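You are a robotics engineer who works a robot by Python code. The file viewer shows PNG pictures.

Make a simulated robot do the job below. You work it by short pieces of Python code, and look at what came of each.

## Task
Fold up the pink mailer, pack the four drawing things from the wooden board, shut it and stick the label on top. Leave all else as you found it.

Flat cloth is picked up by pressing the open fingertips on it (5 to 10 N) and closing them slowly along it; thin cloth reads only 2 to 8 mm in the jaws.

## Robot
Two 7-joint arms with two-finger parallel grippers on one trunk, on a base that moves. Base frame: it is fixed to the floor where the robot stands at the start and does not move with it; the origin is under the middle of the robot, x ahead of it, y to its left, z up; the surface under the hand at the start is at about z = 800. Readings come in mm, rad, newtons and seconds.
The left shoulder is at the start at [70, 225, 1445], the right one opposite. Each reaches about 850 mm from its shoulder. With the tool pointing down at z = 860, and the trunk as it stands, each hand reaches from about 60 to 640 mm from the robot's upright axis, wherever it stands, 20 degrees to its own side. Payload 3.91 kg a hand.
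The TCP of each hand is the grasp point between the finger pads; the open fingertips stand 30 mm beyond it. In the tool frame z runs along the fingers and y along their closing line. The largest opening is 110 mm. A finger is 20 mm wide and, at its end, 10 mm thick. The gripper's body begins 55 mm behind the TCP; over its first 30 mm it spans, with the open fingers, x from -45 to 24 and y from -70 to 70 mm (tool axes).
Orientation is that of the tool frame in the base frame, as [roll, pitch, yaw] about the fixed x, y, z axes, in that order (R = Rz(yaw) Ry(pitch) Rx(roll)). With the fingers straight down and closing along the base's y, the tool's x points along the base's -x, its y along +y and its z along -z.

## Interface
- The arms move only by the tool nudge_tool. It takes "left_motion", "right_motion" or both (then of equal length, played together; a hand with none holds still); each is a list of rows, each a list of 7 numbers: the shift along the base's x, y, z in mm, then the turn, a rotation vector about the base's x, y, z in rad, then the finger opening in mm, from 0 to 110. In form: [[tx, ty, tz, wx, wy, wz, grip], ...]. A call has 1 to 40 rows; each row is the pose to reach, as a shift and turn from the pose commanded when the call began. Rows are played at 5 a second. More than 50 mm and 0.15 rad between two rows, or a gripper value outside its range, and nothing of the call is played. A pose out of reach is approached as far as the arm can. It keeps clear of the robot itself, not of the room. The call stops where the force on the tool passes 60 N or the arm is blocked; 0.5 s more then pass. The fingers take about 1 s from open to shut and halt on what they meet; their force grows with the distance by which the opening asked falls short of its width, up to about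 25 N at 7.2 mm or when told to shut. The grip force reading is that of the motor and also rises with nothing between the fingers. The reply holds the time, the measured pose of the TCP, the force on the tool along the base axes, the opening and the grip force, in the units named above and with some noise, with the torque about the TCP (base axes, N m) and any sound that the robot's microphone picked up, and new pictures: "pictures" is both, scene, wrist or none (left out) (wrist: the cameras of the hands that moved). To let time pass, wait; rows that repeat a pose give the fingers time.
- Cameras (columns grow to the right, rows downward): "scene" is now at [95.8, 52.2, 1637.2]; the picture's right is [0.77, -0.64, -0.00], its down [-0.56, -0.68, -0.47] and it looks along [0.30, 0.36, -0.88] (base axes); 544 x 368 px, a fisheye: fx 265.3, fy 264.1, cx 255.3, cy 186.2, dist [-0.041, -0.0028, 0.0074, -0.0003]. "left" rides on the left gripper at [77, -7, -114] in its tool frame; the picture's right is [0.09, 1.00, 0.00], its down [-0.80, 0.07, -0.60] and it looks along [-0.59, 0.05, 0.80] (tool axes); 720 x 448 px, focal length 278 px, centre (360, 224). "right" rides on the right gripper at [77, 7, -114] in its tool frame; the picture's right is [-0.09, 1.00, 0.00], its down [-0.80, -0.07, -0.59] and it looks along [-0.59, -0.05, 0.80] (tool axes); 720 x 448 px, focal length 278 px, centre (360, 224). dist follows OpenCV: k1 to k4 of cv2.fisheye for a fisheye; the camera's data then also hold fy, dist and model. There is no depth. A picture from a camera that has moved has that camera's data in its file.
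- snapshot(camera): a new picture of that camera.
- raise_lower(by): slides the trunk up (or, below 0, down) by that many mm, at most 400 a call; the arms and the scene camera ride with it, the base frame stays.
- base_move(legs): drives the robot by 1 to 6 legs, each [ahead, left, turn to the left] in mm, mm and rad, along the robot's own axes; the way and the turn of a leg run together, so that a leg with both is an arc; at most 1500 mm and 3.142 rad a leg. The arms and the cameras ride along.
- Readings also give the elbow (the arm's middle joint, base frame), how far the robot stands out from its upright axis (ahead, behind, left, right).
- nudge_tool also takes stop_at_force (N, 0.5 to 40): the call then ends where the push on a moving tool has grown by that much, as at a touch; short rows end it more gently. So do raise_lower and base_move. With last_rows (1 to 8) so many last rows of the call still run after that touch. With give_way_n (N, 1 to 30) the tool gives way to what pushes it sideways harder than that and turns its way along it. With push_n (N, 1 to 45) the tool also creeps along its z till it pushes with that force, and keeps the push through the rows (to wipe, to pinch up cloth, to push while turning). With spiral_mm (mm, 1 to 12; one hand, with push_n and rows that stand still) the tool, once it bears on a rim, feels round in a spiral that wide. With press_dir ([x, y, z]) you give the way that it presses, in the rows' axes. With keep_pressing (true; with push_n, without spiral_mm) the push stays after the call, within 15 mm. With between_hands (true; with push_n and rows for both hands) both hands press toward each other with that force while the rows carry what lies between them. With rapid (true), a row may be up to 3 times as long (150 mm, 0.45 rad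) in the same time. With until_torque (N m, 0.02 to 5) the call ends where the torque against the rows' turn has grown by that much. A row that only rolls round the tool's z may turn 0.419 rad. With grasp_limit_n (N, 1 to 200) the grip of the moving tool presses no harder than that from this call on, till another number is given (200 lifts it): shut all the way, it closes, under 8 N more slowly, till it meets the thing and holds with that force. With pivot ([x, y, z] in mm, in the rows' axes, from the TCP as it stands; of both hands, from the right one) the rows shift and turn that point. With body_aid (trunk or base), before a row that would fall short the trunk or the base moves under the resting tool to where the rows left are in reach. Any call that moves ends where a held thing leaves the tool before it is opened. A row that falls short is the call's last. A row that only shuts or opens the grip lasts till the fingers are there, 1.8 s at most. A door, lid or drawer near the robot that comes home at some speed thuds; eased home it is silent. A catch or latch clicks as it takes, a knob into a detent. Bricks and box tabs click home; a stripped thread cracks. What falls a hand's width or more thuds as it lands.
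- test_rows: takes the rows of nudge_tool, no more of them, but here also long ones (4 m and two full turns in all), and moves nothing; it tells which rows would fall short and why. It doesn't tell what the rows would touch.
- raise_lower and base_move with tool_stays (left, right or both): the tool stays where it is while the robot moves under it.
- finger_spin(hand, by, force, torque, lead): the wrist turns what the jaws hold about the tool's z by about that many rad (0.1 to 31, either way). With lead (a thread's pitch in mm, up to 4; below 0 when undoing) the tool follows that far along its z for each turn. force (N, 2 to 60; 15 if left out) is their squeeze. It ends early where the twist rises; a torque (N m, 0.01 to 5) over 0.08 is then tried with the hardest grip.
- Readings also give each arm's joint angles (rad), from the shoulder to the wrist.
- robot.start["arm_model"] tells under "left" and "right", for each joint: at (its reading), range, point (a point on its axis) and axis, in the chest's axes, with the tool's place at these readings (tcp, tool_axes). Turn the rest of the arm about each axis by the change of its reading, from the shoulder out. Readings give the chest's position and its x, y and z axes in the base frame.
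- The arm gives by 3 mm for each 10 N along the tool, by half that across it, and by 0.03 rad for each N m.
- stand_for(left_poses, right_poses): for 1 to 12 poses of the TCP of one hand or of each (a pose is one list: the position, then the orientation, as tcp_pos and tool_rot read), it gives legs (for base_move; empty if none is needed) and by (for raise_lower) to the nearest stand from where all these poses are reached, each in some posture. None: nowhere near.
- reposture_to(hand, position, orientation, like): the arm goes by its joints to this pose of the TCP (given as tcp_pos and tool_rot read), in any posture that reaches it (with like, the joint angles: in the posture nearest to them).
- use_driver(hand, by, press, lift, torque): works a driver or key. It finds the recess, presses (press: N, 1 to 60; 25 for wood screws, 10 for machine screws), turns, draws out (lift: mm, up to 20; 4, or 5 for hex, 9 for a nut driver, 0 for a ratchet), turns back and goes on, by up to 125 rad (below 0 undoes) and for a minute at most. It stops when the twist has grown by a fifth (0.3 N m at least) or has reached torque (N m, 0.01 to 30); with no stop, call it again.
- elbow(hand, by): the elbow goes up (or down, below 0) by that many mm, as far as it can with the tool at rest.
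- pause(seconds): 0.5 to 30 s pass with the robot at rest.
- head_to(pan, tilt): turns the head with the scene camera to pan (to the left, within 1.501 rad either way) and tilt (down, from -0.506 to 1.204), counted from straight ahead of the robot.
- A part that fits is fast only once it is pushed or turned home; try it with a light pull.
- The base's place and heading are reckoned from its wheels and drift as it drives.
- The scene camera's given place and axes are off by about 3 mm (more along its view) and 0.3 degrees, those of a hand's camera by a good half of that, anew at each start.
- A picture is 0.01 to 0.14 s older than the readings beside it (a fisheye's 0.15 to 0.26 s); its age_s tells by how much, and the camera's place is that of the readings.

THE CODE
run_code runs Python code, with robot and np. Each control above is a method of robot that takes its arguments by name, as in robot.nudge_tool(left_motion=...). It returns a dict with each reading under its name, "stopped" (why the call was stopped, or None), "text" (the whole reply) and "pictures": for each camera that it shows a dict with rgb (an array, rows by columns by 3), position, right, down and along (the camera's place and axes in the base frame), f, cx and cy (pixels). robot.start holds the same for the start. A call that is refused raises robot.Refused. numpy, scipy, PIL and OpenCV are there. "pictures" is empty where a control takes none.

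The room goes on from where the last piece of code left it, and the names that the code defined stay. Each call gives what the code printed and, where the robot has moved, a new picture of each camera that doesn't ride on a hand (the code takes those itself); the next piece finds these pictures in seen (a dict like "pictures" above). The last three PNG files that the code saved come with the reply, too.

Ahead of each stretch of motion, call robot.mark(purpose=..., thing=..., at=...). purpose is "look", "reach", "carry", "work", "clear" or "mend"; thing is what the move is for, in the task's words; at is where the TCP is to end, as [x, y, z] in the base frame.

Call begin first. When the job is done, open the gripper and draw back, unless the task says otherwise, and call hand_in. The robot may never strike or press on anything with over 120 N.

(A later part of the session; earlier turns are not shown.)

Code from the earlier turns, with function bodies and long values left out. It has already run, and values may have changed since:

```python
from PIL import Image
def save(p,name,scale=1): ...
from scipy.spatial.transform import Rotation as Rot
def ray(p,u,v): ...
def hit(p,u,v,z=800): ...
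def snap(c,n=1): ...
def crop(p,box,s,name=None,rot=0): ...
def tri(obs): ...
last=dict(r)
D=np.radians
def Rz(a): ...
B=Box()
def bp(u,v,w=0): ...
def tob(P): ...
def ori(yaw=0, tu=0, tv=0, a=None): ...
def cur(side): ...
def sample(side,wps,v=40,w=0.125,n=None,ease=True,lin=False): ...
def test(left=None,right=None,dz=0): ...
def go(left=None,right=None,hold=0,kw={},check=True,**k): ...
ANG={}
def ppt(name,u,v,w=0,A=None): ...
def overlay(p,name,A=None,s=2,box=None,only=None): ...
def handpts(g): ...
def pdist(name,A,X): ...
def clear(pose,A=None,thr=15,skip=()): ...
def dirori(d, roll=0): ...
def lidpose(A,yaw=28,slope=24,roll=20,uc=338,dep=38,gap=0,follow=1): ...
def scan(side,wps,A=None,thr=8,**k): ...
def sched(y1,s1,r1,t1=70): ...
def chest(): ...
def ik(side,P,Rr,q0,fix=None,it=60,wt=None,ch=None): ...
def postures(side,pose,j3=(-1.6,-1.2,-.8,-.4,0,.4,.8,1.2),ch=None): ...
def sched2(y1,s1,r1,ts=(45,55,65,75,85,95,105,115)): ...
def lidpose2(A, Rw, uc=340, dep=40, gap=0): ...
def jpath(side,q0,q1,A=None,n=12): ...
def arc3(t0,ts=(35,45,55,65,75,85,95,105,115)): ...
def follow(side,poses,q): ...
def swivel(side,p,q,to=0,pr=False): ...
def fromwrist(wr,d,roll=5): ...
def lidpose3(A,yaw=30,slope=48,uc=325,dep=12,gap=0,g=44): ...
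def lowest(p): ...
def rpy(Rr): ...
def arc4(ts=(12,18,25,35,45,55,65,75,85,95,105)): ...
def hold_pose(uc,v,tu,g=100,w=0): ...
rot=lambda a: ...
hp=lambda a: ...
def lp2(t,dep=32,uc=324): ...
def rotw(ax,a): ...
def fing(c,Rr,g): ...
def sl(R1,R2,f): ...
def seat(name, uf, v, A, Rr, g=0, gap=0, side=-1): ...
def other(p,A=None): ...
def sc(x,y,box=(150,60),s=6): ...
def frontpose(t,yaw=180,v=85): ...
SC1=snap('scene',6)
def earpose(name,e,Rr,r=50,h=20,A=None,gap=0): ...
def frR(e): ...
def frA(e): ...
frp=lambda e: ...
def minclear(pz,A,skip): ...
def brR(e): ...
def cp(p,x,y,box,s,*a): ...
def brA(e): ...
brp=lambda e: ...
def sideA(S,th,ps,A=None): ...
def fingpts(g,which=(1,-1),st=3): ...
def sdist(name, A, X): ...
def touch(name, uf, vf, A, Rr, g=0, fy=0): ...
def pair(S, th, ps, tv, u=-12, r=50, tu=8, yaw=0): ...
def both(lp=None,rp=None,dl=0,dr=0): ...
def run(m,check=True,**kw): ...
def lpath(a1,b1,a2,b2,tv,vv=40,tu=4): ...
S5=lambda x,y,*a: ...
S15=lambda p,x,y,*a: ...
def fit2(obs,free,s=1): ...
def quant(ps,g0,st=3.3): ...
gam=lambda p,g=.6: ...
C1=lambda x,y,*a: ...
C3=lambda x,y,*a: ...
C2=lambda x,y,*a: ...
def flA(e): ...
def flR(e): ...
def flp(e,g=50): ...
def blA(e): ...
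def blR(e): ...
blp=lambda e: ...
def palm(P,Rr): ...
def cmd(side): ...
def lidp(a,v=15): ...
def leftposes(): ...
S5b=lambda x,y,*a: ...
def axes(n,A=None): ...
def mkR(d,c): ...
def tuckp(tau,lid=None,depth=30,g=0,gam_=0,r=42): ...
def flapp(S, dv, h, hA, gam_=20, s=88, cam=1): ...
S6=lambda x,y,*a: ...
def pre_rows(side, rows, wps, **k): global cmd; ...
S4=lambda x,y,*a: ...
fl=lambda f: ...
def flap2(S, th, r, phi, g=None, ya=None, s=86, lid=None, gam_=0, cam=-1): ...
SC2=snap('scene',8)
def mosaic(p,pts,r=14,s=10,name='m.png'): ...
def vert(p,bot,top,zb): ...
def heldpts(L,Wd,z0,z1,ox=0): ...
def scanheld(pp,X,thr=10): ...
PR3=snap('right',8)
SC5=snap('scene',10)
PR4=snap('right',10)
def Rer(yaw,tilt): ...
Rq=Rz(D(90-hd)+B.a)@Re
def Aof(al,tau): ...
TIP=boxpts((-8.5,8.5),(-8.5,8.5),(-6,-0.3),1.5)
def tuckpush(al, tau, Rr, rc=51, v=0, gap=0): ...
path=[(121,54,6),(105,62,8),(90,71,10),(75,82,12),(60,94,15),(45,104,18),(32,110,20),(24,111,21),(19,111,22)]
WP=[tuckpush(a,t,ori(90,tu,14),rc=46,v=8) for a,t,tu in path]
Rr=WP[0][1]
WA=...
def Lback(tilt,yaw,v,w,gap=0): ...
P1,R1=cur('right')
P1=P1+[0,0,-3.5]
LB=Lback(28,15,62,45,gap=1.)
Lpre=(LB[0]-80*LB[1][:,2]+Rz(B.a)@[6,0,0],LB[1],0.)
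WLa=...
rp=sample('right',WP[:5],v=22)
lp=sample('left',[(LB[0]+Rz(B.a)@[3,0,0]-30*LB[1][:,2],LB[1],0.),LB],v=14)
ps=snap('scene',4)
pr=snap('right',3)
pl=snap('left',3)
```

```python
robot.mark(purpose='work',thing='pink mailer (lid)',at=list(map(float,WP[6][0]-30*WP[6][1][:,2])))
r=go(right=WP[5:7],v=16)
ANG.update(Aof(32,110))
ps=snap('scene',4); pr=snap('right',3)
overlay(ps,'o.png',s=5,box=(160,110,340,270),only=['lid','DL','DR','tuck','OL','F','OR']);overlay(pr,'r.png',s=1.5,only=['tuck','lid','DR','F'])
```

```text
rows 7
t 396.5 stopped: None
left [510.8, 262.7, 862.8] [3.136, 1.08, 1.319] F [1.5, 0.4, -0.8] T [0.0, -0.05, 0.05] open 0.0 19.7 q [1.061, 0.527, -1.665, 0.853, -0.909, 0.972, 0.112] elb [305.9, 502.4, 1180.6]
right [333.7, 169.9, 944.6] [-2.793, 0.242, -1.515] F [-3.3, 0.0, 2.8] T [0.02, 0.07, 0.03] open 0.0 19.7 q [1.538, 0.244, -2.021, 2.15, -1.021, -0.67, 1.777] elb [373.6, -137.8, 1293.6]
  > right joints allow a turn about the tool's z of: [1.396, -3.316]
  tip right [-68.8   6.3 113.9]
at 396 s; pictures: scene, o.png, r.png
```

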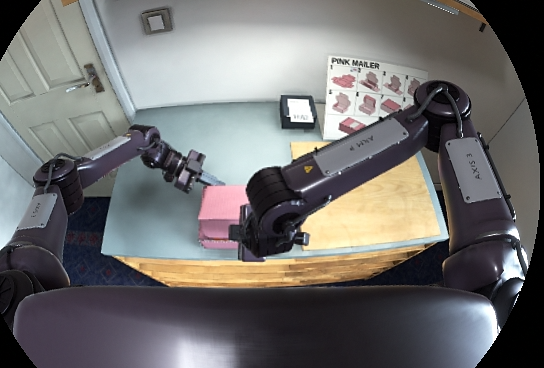

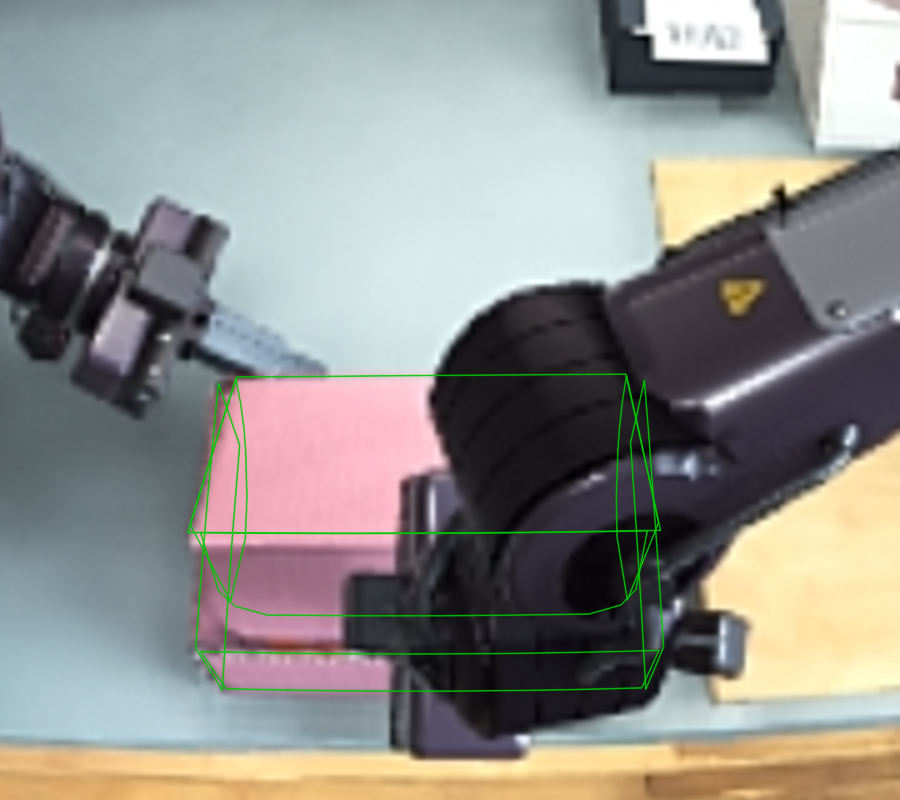

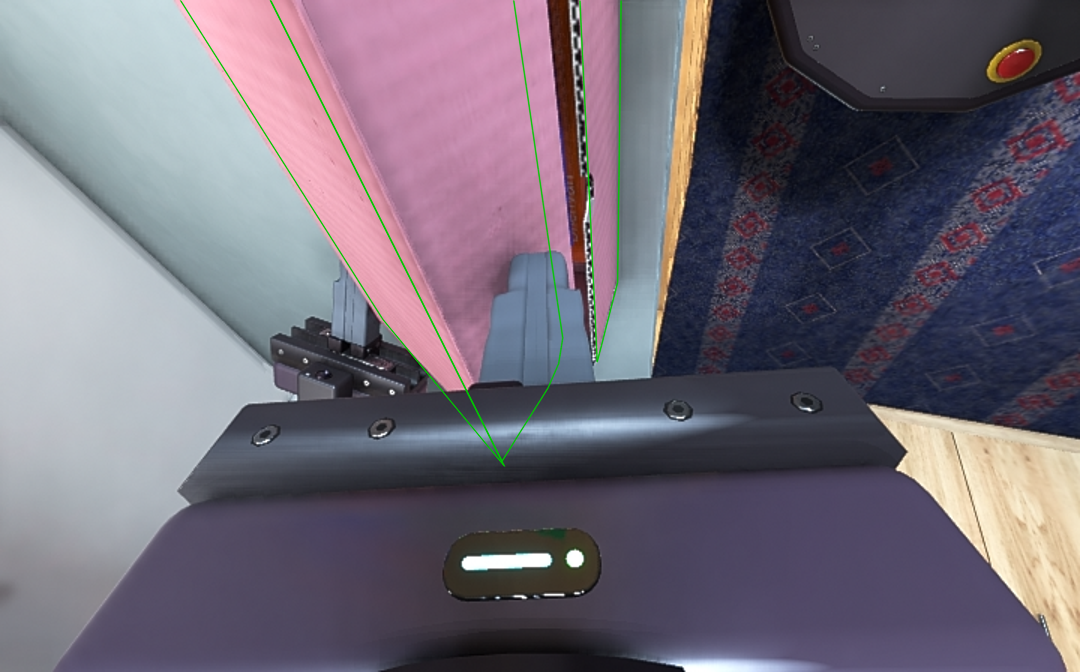

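```python
def line_uw(obs):
    # a line parallel to the box's v axis, seen in several pictures
    A=[];b=[]
    for p,x,y in obs:
        o=tob(p['position'])[[0,2]];d=(Rz(-B.a)@ray(p,x,y))[[0,2]];d/=np.linalg.norm(d);n=np.array([-d[1],d[0]]);A.append(n);b.append(n@o)
    s=np.linalg.lstsq(np.array(A),np.array(b),rcond=None)[0];return s.round(1),(np.array(A)@s-b).round(1)
ps=snap('scene',10);pr=snap('right',6)
crop(ps,(195,205,245,255),16,'c.png');crop(pr,(330,0,430,200),5,'c2.png')
w15=lambda x,y:(pr,x/1.5-.5,y/1.5-.5);s5=lambda x,y:(ps,160+x/5-.5,110+y/5-.5)
print('tuck tip',line_uw([w15(548,2),w15(570,270),s5(300,641)]))
print('wall top',line_uw([w15(576,2),w15(590,270),s5(300,658)]))
print('crease',line_uw([w15(300,2),w15(470,380),s5(300,545)]))
print(tob(pr['position']),tob(ps['position']))
```

```text
tuck tip (array([-153.7,  321.6]), array([-0.8,  0.3,  0.5]))
wall top (array([-45.1, -38. ]), array([ 0.2, -0.2,  0. ]))
crease (array([-53.7, 157.3]), array([ 0.6, -0.6, -0. ]))
[-120.01100032 -102.93683855  225.4       ] [-281.63710361  -22.80386946  704.3       ]
at 396 s; pictures: c.png, c2.png
```

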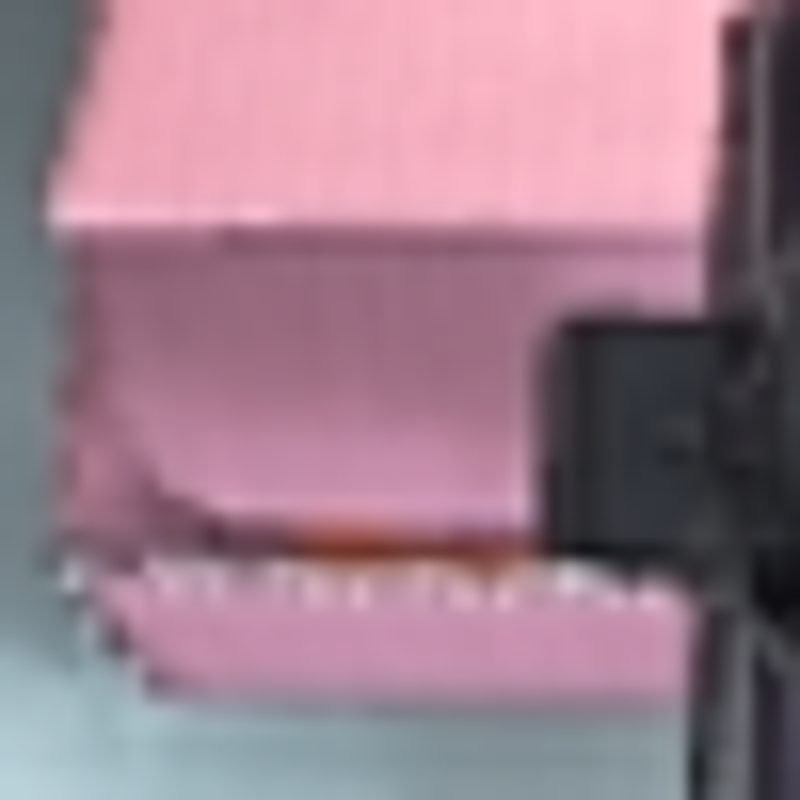

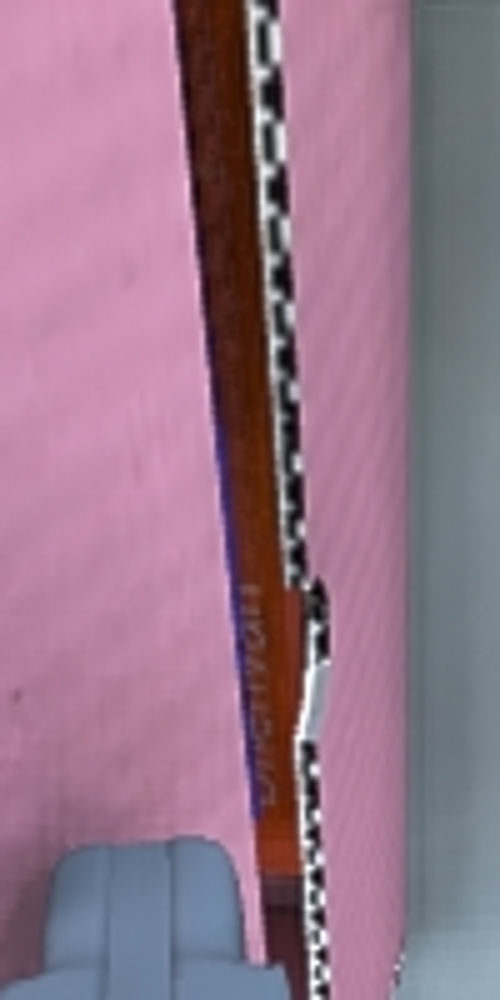

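```python
Rr=ori(90,21,14)
W=[(bp(-66.3,7,103),ori(90,20.5,14),0),(bp(-67.5,7,92),Rr,0),(bp(-68.5,7,83),Rr,0)]
print(clear(W[-1],Aof(19,112),10))
robot.mark(purpose='work',thing='pink mailer (lid tuck)',at=list(map(float,W[-1][0]-30*Rr[:,2])))
P,R_=cur('right');F=np.array(last['right_contact_force']);print(tob(cmd('right')[0]))
r=go(right=W,v=7)
ANG.update(Aof(20,111))
ps=snap('scene',4); pr=snap('right',3)
overlay(ps,'o.png',s=5,box=(160,110,340,270),only=['lid','tuck','OL','F','OR']);overlay(pr,'r.png',s=1.5,only=['tuck','lid','F'])
```

```text
{'fing-F': 3.5, 'fing-lid': 5.9, 'fing-tuck': 0.0}
[-68.18228067   6.29314666 112.66597224]
rows 6
t 398.0 stopped: None
left [511.2, 262.9, 862.9] [3.134, 1.08, 1.319] F [3.0, 2.0, -0.9] T [0.02, 0.02, 0.06] open 0.0 19.4 q [1.061, 0.527, -1.665, 0.853, -0.909, 0.972, 0.112] elb [305.9, 502.4, 1180.6]
right [331.6, 171.6, 913.1] [-2.771, 0.233, -1.51] F [-3.1, -0.8, 1.7] T [-0.01, 0.1, -0.06] open 0.0 20.2 q [1.471, 0.222, -2.086, 2.091, -0.944, -0.752, 1.707] elb [376.7, -126.9, 1274.2]
  > right joints allow a turn about the tool's z of: [5.061, -2.618]
  tip right [-70.3   7.8  82.6]
at 398 s; pictures: scene, o.png, r.png
```

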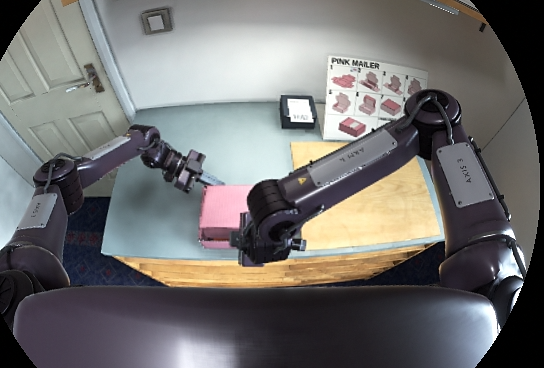

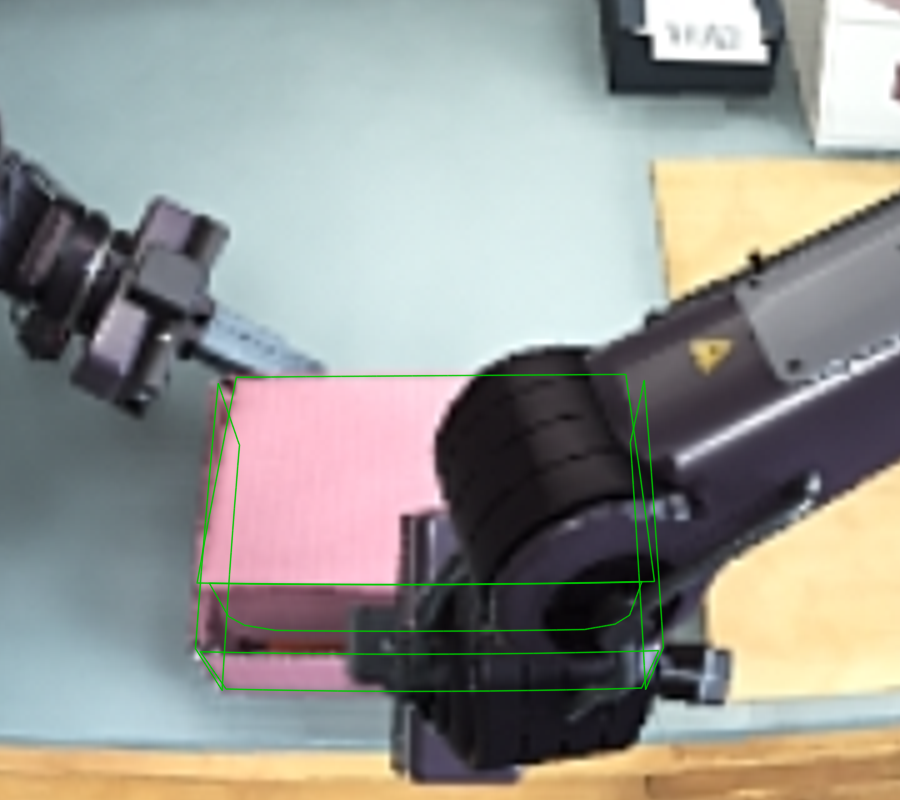

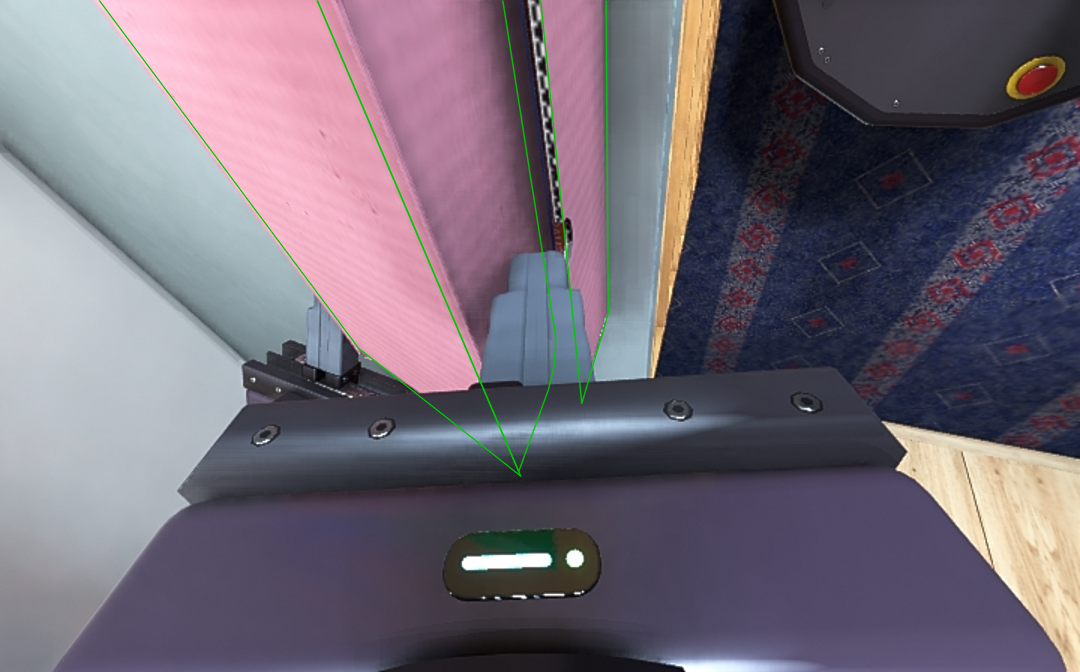

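```python
W=[(bp(-80,7,83.5),ori(90,20,14),0,7),(bp(-90,7,90),ori(90,17,14),0,12),(bp(-88,6,128),ori(90,9,12),0),(bp(-72,4,148),ori(90,4,10),0),(bp(-54,2,144),ori(90,2,10),0)]
robot.mark(purpose='reach',thing='pink mailer (lid)',at=list(map(float,bp(-54,-3,160))))
r=go(right=W[:2],v=12)
ps=snap('scene',4); pr=snap('right',3)
overlay(ps,'o.png',s=5,box=(160,110,340,270),only=['lid','tuck','OL','F','OR']);overlay(pr,'r.png',s=1.5,only=['tuck','lid','F'])
```

```text
rows 4
t 399.3 stopped: None
left [510.6, 262.0, 863.0] [3.135, 1.083, 1.32] F [1.1, -0.5, 0.7] T [0.02, 0.02, 0.03] open 0.0 19.7 q [1.058, 0.518, -1.674, 0.84, -0.906, 0.983, 0.108] elb [311.9, 503.4, 1182.8]
right [316.7, 168.7, 920.3] [-2.835, 0.242, -1.511] F [-0.4, -0.1, -0.5] T [0.01, -0.02, -0.01] open 0.0 19.8 q [1.475, 0.236, -2.068, 2.124, -0.96, -0.696, 1.724] elb [376.0, -133.2, 1281.0]
  > right joints allow a turn about the tool's z of: [1.745, -2.967]
  tip right [-87.1   5.5  89.2]
at 399 s; pictures: scene, o.png, r.png
```

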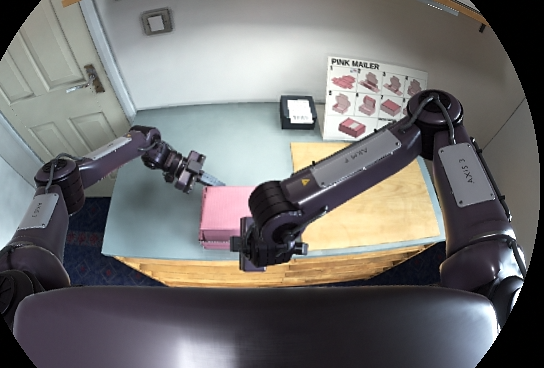

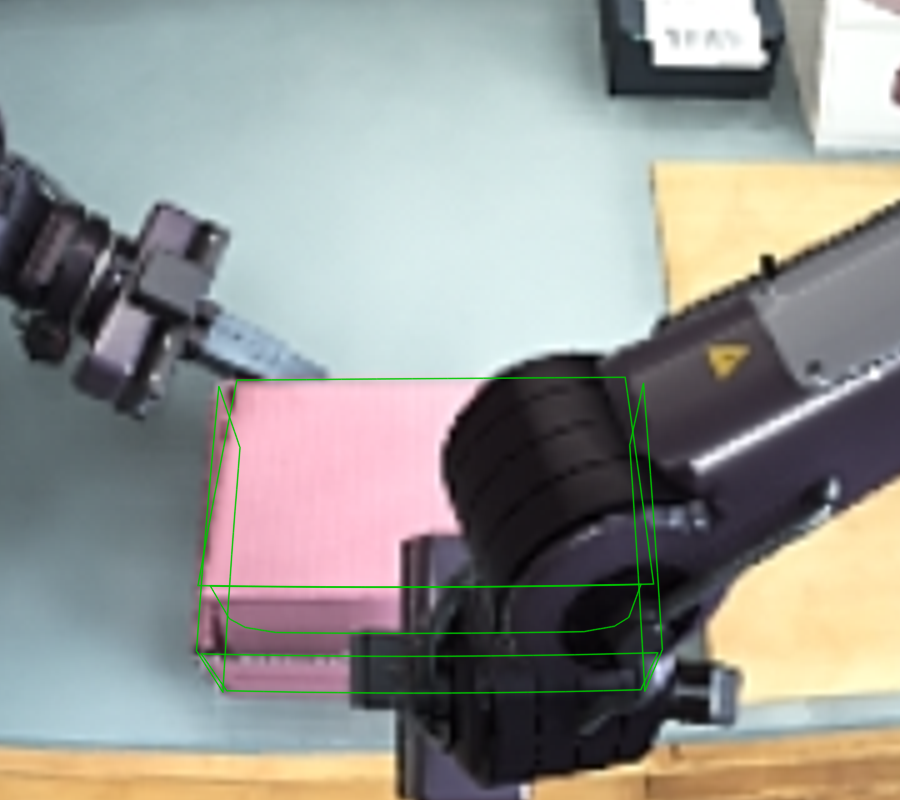

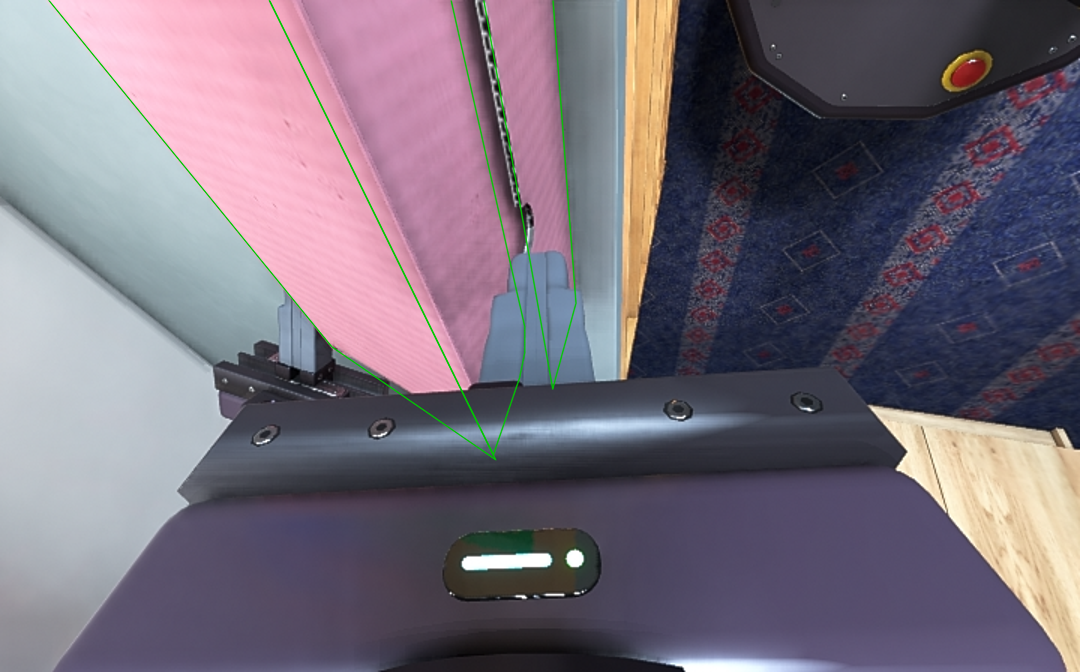

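```python
Rr=ori(90,2,8)
W=[(bp(-87,6,126),ori(90,9,12),0),(bp(-72,4,146),ori(90,4,10),0),(bp(-50,2,141),Rr,0),(bp(-50,2,133),Rr,0)]
r=go(right=W,v=26)
robot.mark(purpose='work',thing='pink mailer (lid)',at=list(map(float,bp(-58,-2,107))))
rows=[(bp(81-139*np.cos(D(a)),2,80.5+139*np.sin(D(a))),Rr,0.) for a in np.arange(20,-1.6,-1.8)]
print(tob(rows[0][0]),tob(rows[-1][0]))
r=run(both(rp=rows),stop_at_force=12)
ANG.update(Aof(0,90))
ps=snap('scene',4); pr=snap('right',3)
overlay(ps,'o.png',s=5,box=(160,110,340,270),only=['lid','OL','F','OR']);overlay(pr,'r.png',s=1.5,only=['lid','F'])
```

```text
rows 5
t 400.8 stopped: None
left [510.2, 262.9, 862.8] [3.137, 1.082, 1.319] F [0.0, -0.1, -0.6] T [0.0, -0.02, 0.01] open 0.0 19.7 q [1.061, 0.529, -1.663, 0.857, -0.915, 0.97, 0.11] elb [308.9, 508.5, 1177.4]
right [359.9, 171.5, 966.8] [-3.102, 0.148, -1.55] F [-0.3, -0.7, 1.2] T [-0.03, 0.03, 0.01] open 0.0 19.8 q [1.607, 0.26, -1.895, 1.963, -1.121, -0.143, 1.658] elb [376.8, -139.3, 1320.4]
  > right joints allow a turn about the tool's z of: [1.396, -5.061]
  tip right [-51.4   4.7 133.9]
[-49.61727429   2.         128.04079992] [-57.99915316   2.          80.98520055]
rows 12
t 403.6 stopped: None
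left [510.3, 263.0, 862.7] [3.137, 1.082, 1.319] F [1.8, 0.9, 0.0] T [0.04, 0.03, 0.0] open 0.0 20.3 q [1.061, 0.529, -1.663, 0.855, -0.913, 0.972, 0.11] elb [308.9, 508.5, 1177.4]
right [352.7, 167.2, 913.6] [-3.106, 0.138, -1.552] F [-1.4, -0.5, 0.9] T [-0.02, 0.04, 0.02] open 0.0 19.5 q [1.503, 0.239, -1.977, 1.892, -1.047, -0.237, 1.592] elb [376.0, -135.8, 1285.9]
  > right joints allow a turn about the tool's z of: [1.571, -4.887]
  tip right [-58.8   0.3  80.6]
at 404 s; pictures: scene, o.png, r.png
```

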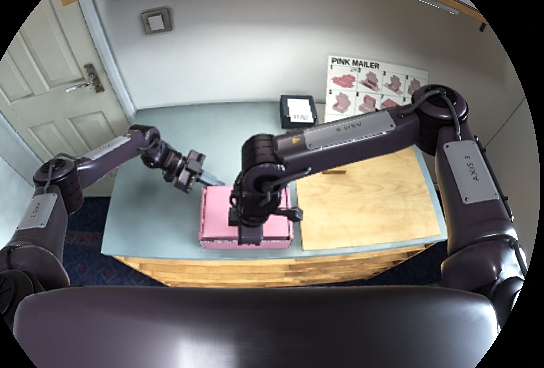

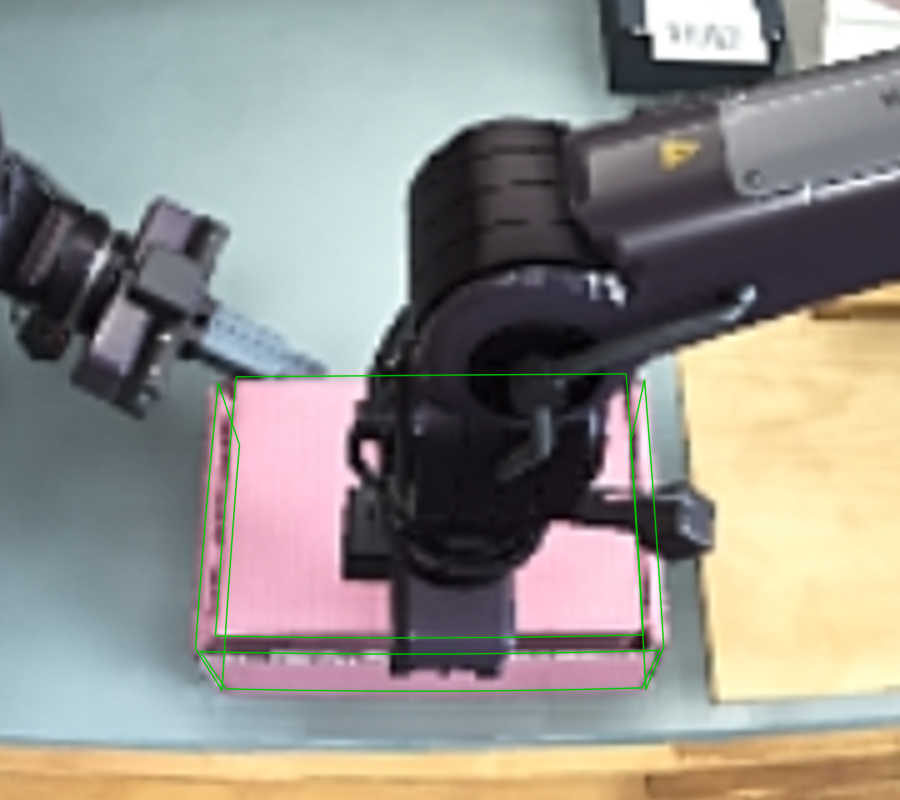

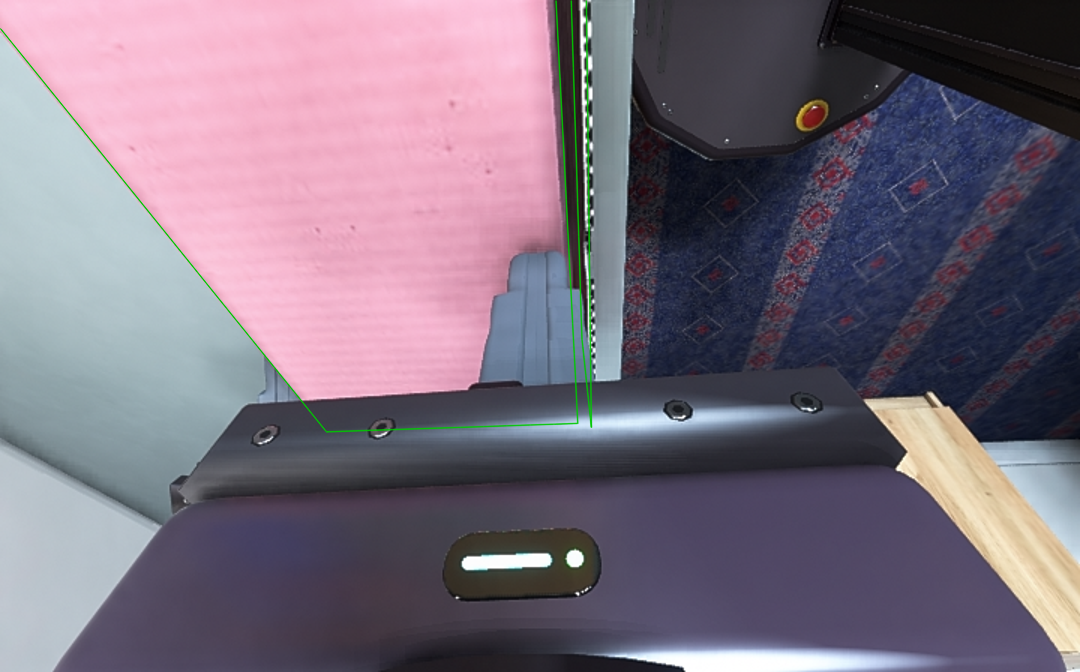

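```python
rows=[(bp(-58.5,1,w),Rr,0.) for w in (78.5,76.5,74.5,73,71.5)]
r=run(both(rp=rows),stop_at_force=7)
ps=snap('scene',6); pr=snap('right',3)
crop(ps,(180,170,310,265),8,'o.png');save(pr,'r.png',1.5)
crop(ps,(270,85,335,140),14,'c.png')
```

```text
rows 5
t 404.9 stopped: None
left [510.3, 263.0, 862.7] [3.134, 1.081, 1.319] F [0.1, 0.5, -0.5] T [-0.01, 0.0, 0.01] open 0.0 19.6 q [1.061, 0.529, -1.663, 0.857, -0.913, 0.972, 0.11] elb [308.9, 508.5, 1177.4]
right [353.6, 168.4, 904.5] [-3.107, 0.136, -1.552] F [-0.2, 0.7, 1.2] T [0.02, 0.01, 0.02] open 0.0 19.3 q [1.484, 0.23, -1.988, 1.868, -1.033, -0.246, 1.574] elb [377.3, -130.2, 1280.9]
  > right joints allow a turn about the tool's z of: [1.571, -4.887]
  tip right [-57.9   1.4  71.5]
at 405 s; pictures: scene, o.png, r.png, c.png
```

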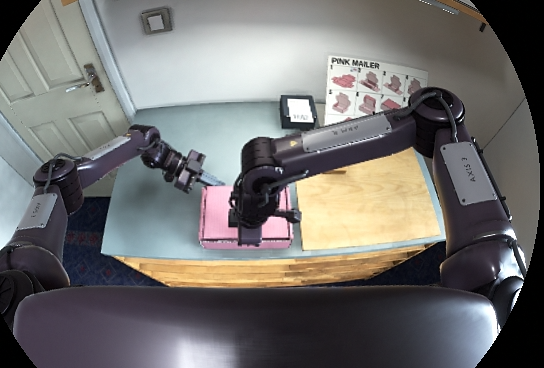

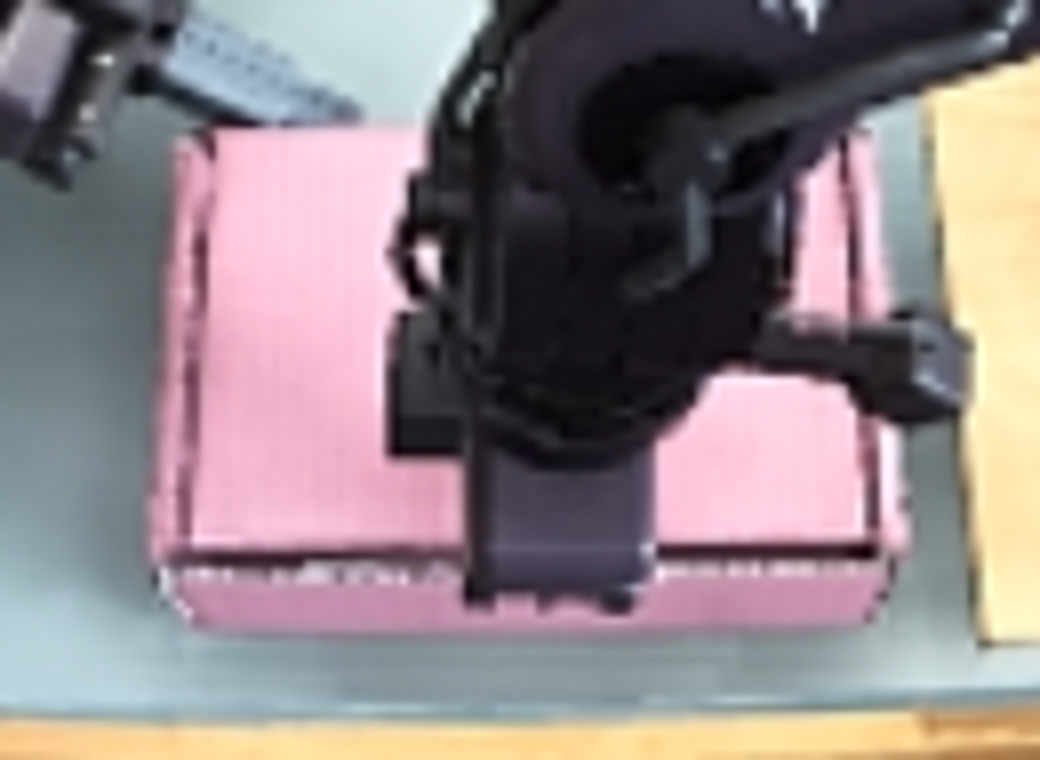

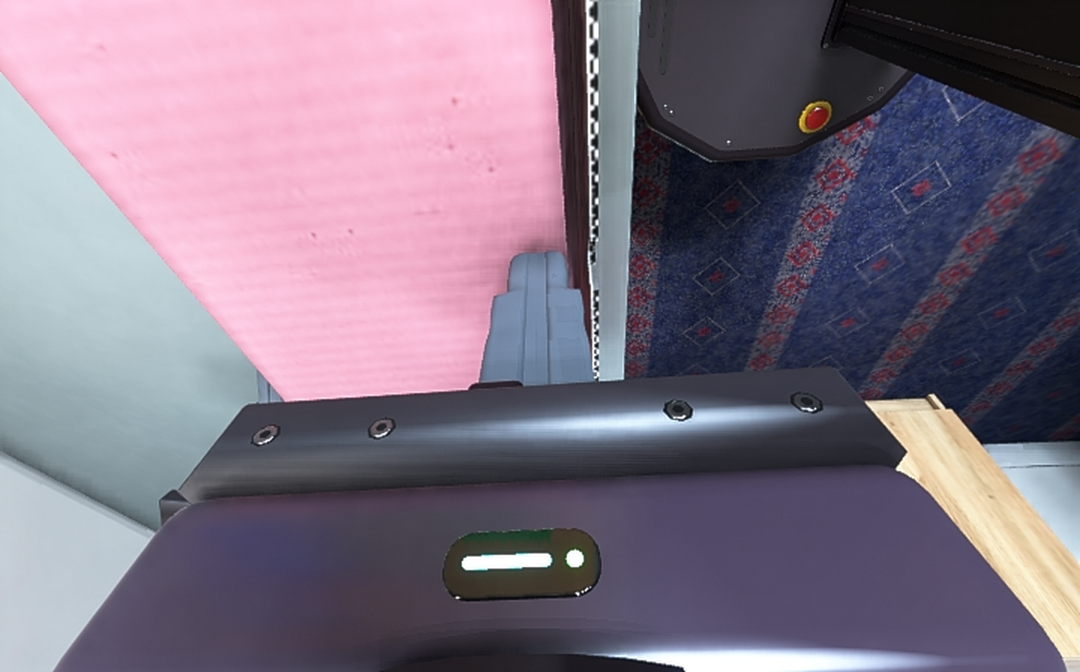

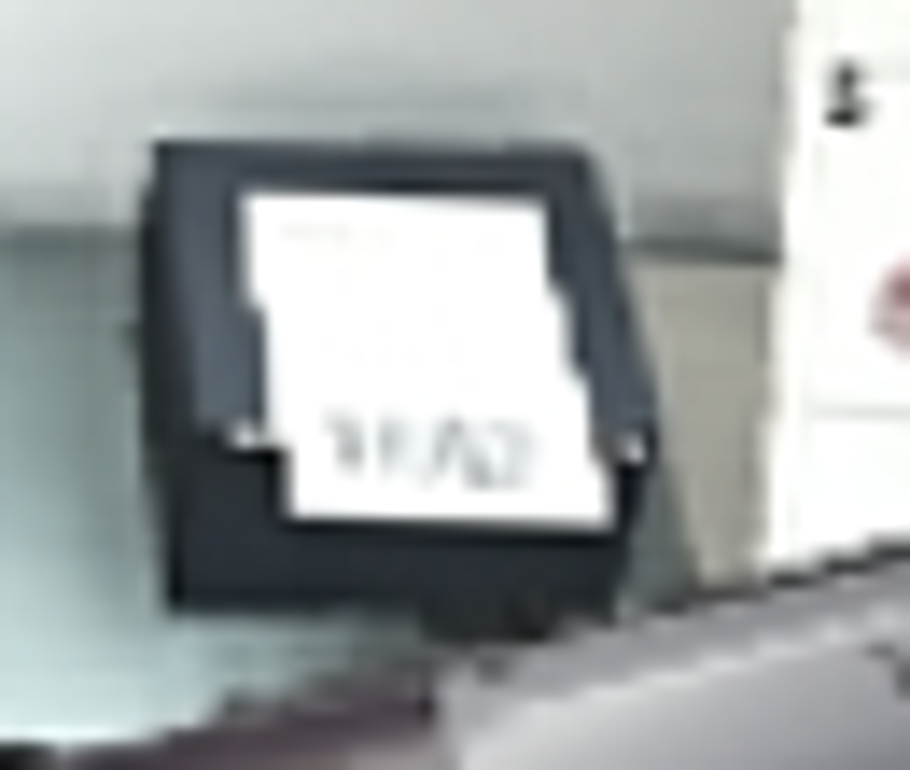

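```python
ps=snap('scene',12);pr=snap('right',6);pl=snap('left',6)
w15=lambda x,y:(pr,x/1.5-.5,y/1.5-.5);s8=lambda x,y:(ps,180+x/8-.5,170+y/8-.5)
col=ps['rgb'][228:252,207:232].astype(float).mean(1).round()
print([(228+i,int(c[0]),int(c[1])) for i,c in enumerate(col)])
col=ps['rgb'][228:252,266:286].astype(float).mean(1).round()
print([(228+i,int(c[0]),int(c[1])) for i,c in enumerate(col)])
print('lid edge',line_uw([w15(552,2),w15(566,245),s8(760,541)]),line_uw([w15(552,2),w15(566,245),s8(300,548)]))
print('wall top',line_uw([w15(593,2),w15(595,350),s8(760,570)]),line_uw([w15(593,2),w15(595,350),s8(300,574)]))
overlay(pl,'l.png',s=1.5,only=['lid','Bk','OL'])
crop(pr,(340,0,420,260),4,'c2.png')
```

```text
[(228, 237, 176), (229, 238, 177), (230, 239, 177), (231, 239, 178), (232, 240, 179), (233, 242, 182), (234, 244, 185), (235, 246, 187), (236, 243, 185), (237, 221, 168), (238, 153, 111), (239, 71, 42), (240, 104, 85), (241, 164, 145), (242, 192, 162), (243, 194, 149), (244, 195, 143), (245, 197, 142), (246, 196, 142), (247, 191, 143), (248, 174, 143), (249, 141, 133), (250, 139, 148), (251, 136, 152)]
[(228, 255, 204), (229, 255, 204), (230, 255, 204), (231, 255, 204), (232, 255, 205), (233, 255, 206), (234, 255, 206), (235, 254, 203), (236, 252, 200), (237, 200, 155), (238, 73, 39), (239, 72, 48), (240, 161, 139), (241, 210, 179), (242, 201, 155), (243, 200, 145), (244, 201, 144), (245, 199, 143), (246, 195, 143), (247, 183, 143), (248, 152, 132), (249, 138, 137), (250, 138, 148), (251, 142, 156)]
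lid edge (array([-68.4,  67.2]), array([-0.,  0.,  0.])) (array([-68.3,  61.3]), array([-0.,  0.,  0.]))
wall top (array([-78.9,  69.7]), array([-0.2,  0.2,  0. ])) (array([-79. ,  67.2]), array([-0.2,  0.2,  0. ]))
at 405 s; pictures: l.png, c2.png
```

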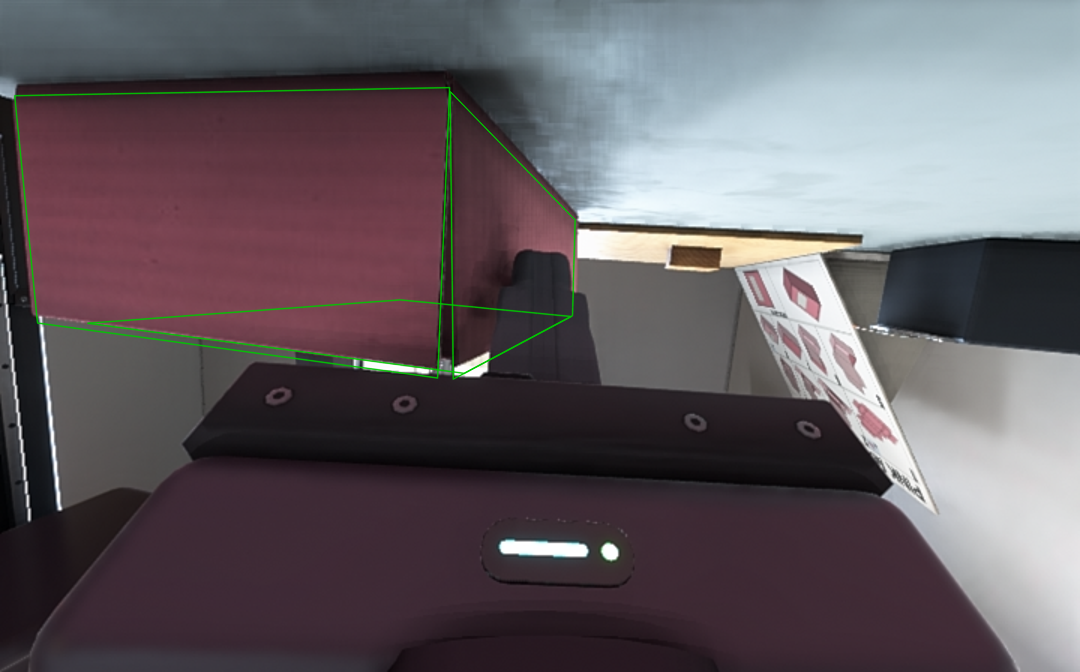

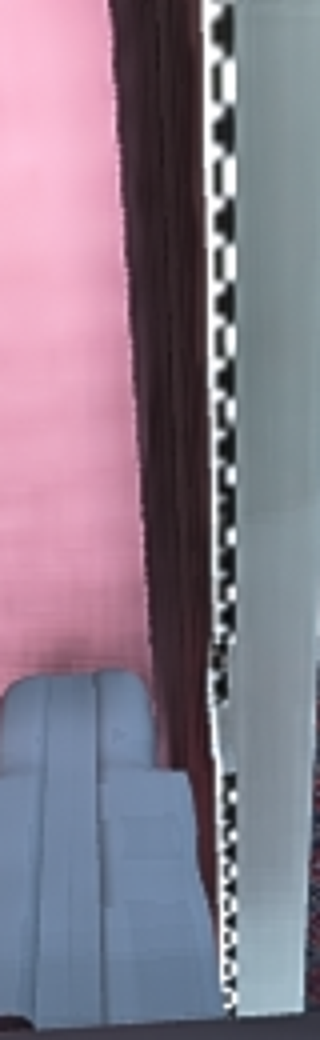

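```python
crop(SC5,(372,112,420,145),20,'c.png')
mosaic(PR3,[(690,316),(640,322),(660,350),(600,340)],r=20,s=7,name='m1.png')
im1=Image.open('m1.png')
mosaic(PR4,[(25,303),(100,360),(130,290),(60,330)],r=20,s=7,name='m2.png');im2=Image.open('m2.png')
mosaic(pl,[(575,219),(600,222),(640,226),(690,232)],r=20,s=7,name='m3.png');im3=Image.open('m3.png')
mosaic(ps,[(290,122),(313,122),(287,99),(309,99)],r=10,s=14,name='m4.png');im4=Image.open('m4.png')
Image.fromarray(np.vstack([np.array(i) for i in (im1,im2,im3,im4)])).save('m.png')
import os
for f in ('m1.png','m2.png','m3.png','m4.png'): os.remove(f)
crop(SC5,(372,112,420,145),20,'c.png')
```

```text
at 405 s; pictures: m.png, c.png
```

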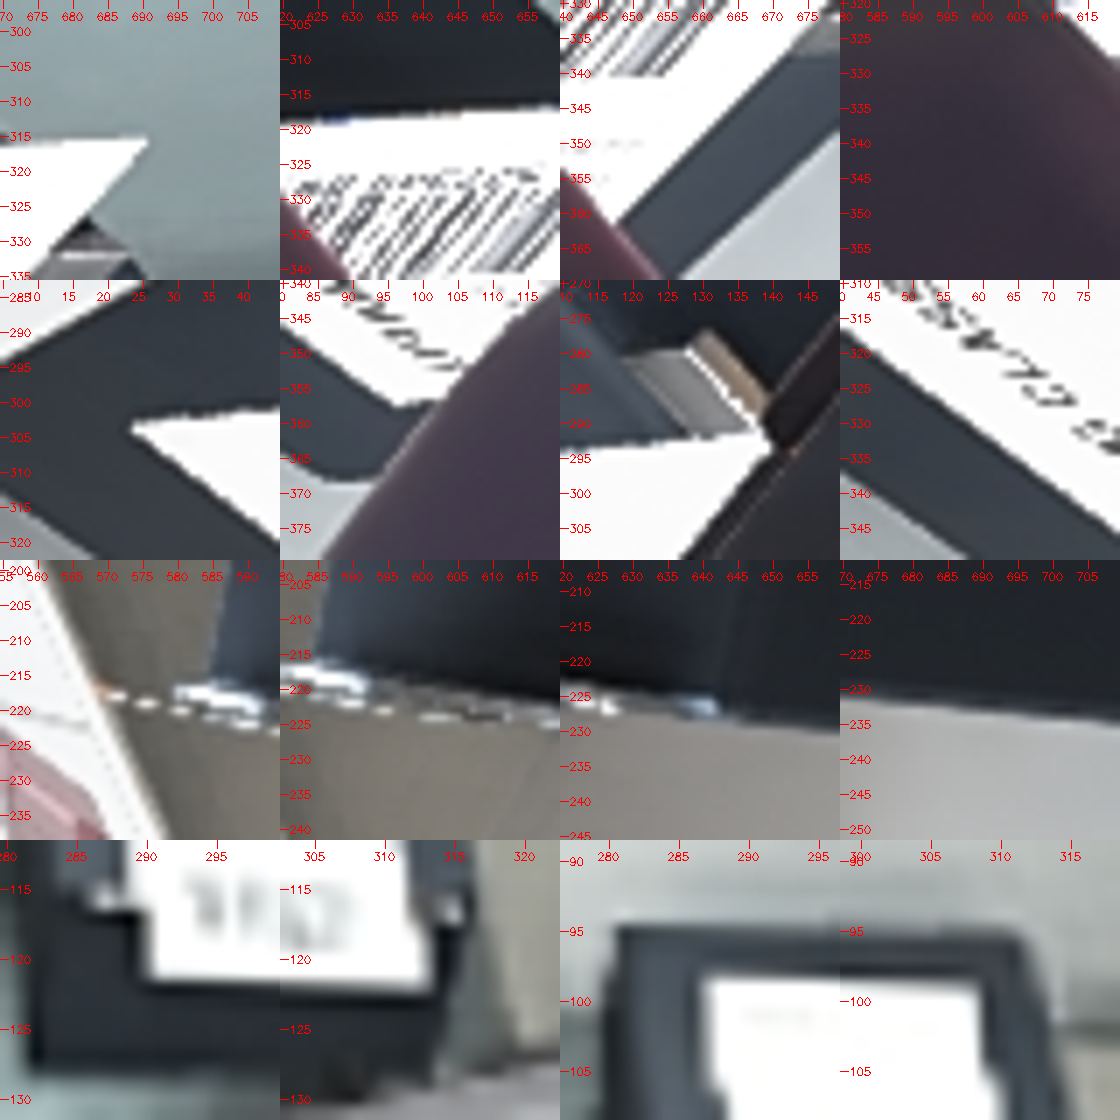

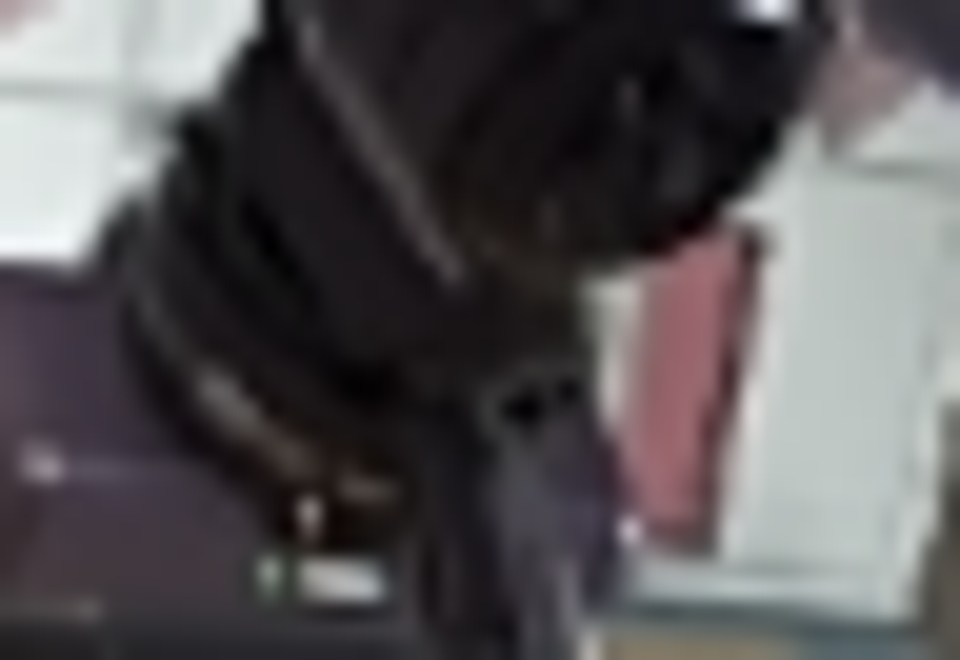

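```python
NL=tri([(PR3,691.2,315.5),(ps,290.0,121.5)]);FR=tri([(PR4,23,303.3),(ps,308.5,99.2)]);FL=tri([(PR4,96,357.7),(ps,286.6,98.3)])
print(NL,FR,FL)
for z in (873,876,879):
    print(z,[hit(ps,*q,z)[:2].round(1) for q in [(290,121.5),(313.3,122.4),(308.5,99.2),(286.6,98.3)]],hit(PR3,691.2,315.5,z)[:2].round(1),hit(PR3,620,319,z)[:2].round(1),hit(PR4,23,303.3,z)[:2].round(1),hit(PR4,96,357.7,z)[:2].round(1),hit(PR4,137,294,z)[:2].round(1))
print('peel bar',hit(PR4,130,277,872).round(1),hit(PR3,682,327,872).round(1))
d=ray(pl,570.5,218);o=pl['position'];print('left cam ray to near edge',[(o+d*(x-o[0])/d[0]).round(1) for x in (735,740,745)])
crop(SC2,(370,108,425,148),18,'c.png')
crop(SC1,(385,110,450,160),15,'c2.png')
```

```text
(array([742.6,  33.7, 873.9]), [2.4, 2.4]) (array([855.8, -42.9, 878.1]), [1.7, 1.7]) (array([857.6,  37.2, 876.1]), [1.7, 1.7])
873 [array([740.2,  34.3]), array([740.2, -44.9]), array([859.3, -43.4]), array([858.7,  37.3])] [748.2  38.1] [749.1 -19.1] [869.5 -36.5] [867.5  44.2] [777.8 -37.7]
876 [array([737.3,  34.8]), array([737.4, -44. ]), array([855.8, -42.5]), array([855.3,  37.8])] [743.6  32.5] [744.4 -23.5] [863.5 -39.8] [861.5  39.1] [773.8 -41. ]
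879 [array([734.4,  35.3]), array([734.5, -43.1]), array([852.4, -41.6]), array([851.9,  38.3])] [738.9  26.9] [739.8 -27.9] [857.5 -43.1] [855.5  34. ] [769.8 -44.2]
peel bar [773.5 -54.5 872. ] [766.6  42.5 872. ]
left cam ray to near edge [array([735. , -12.5, 872.6]), array([740. , -22.8, 873.2]), array([745. , -33.2, 873.8])]
at 405 s; pictures: c.png, c2.png
```

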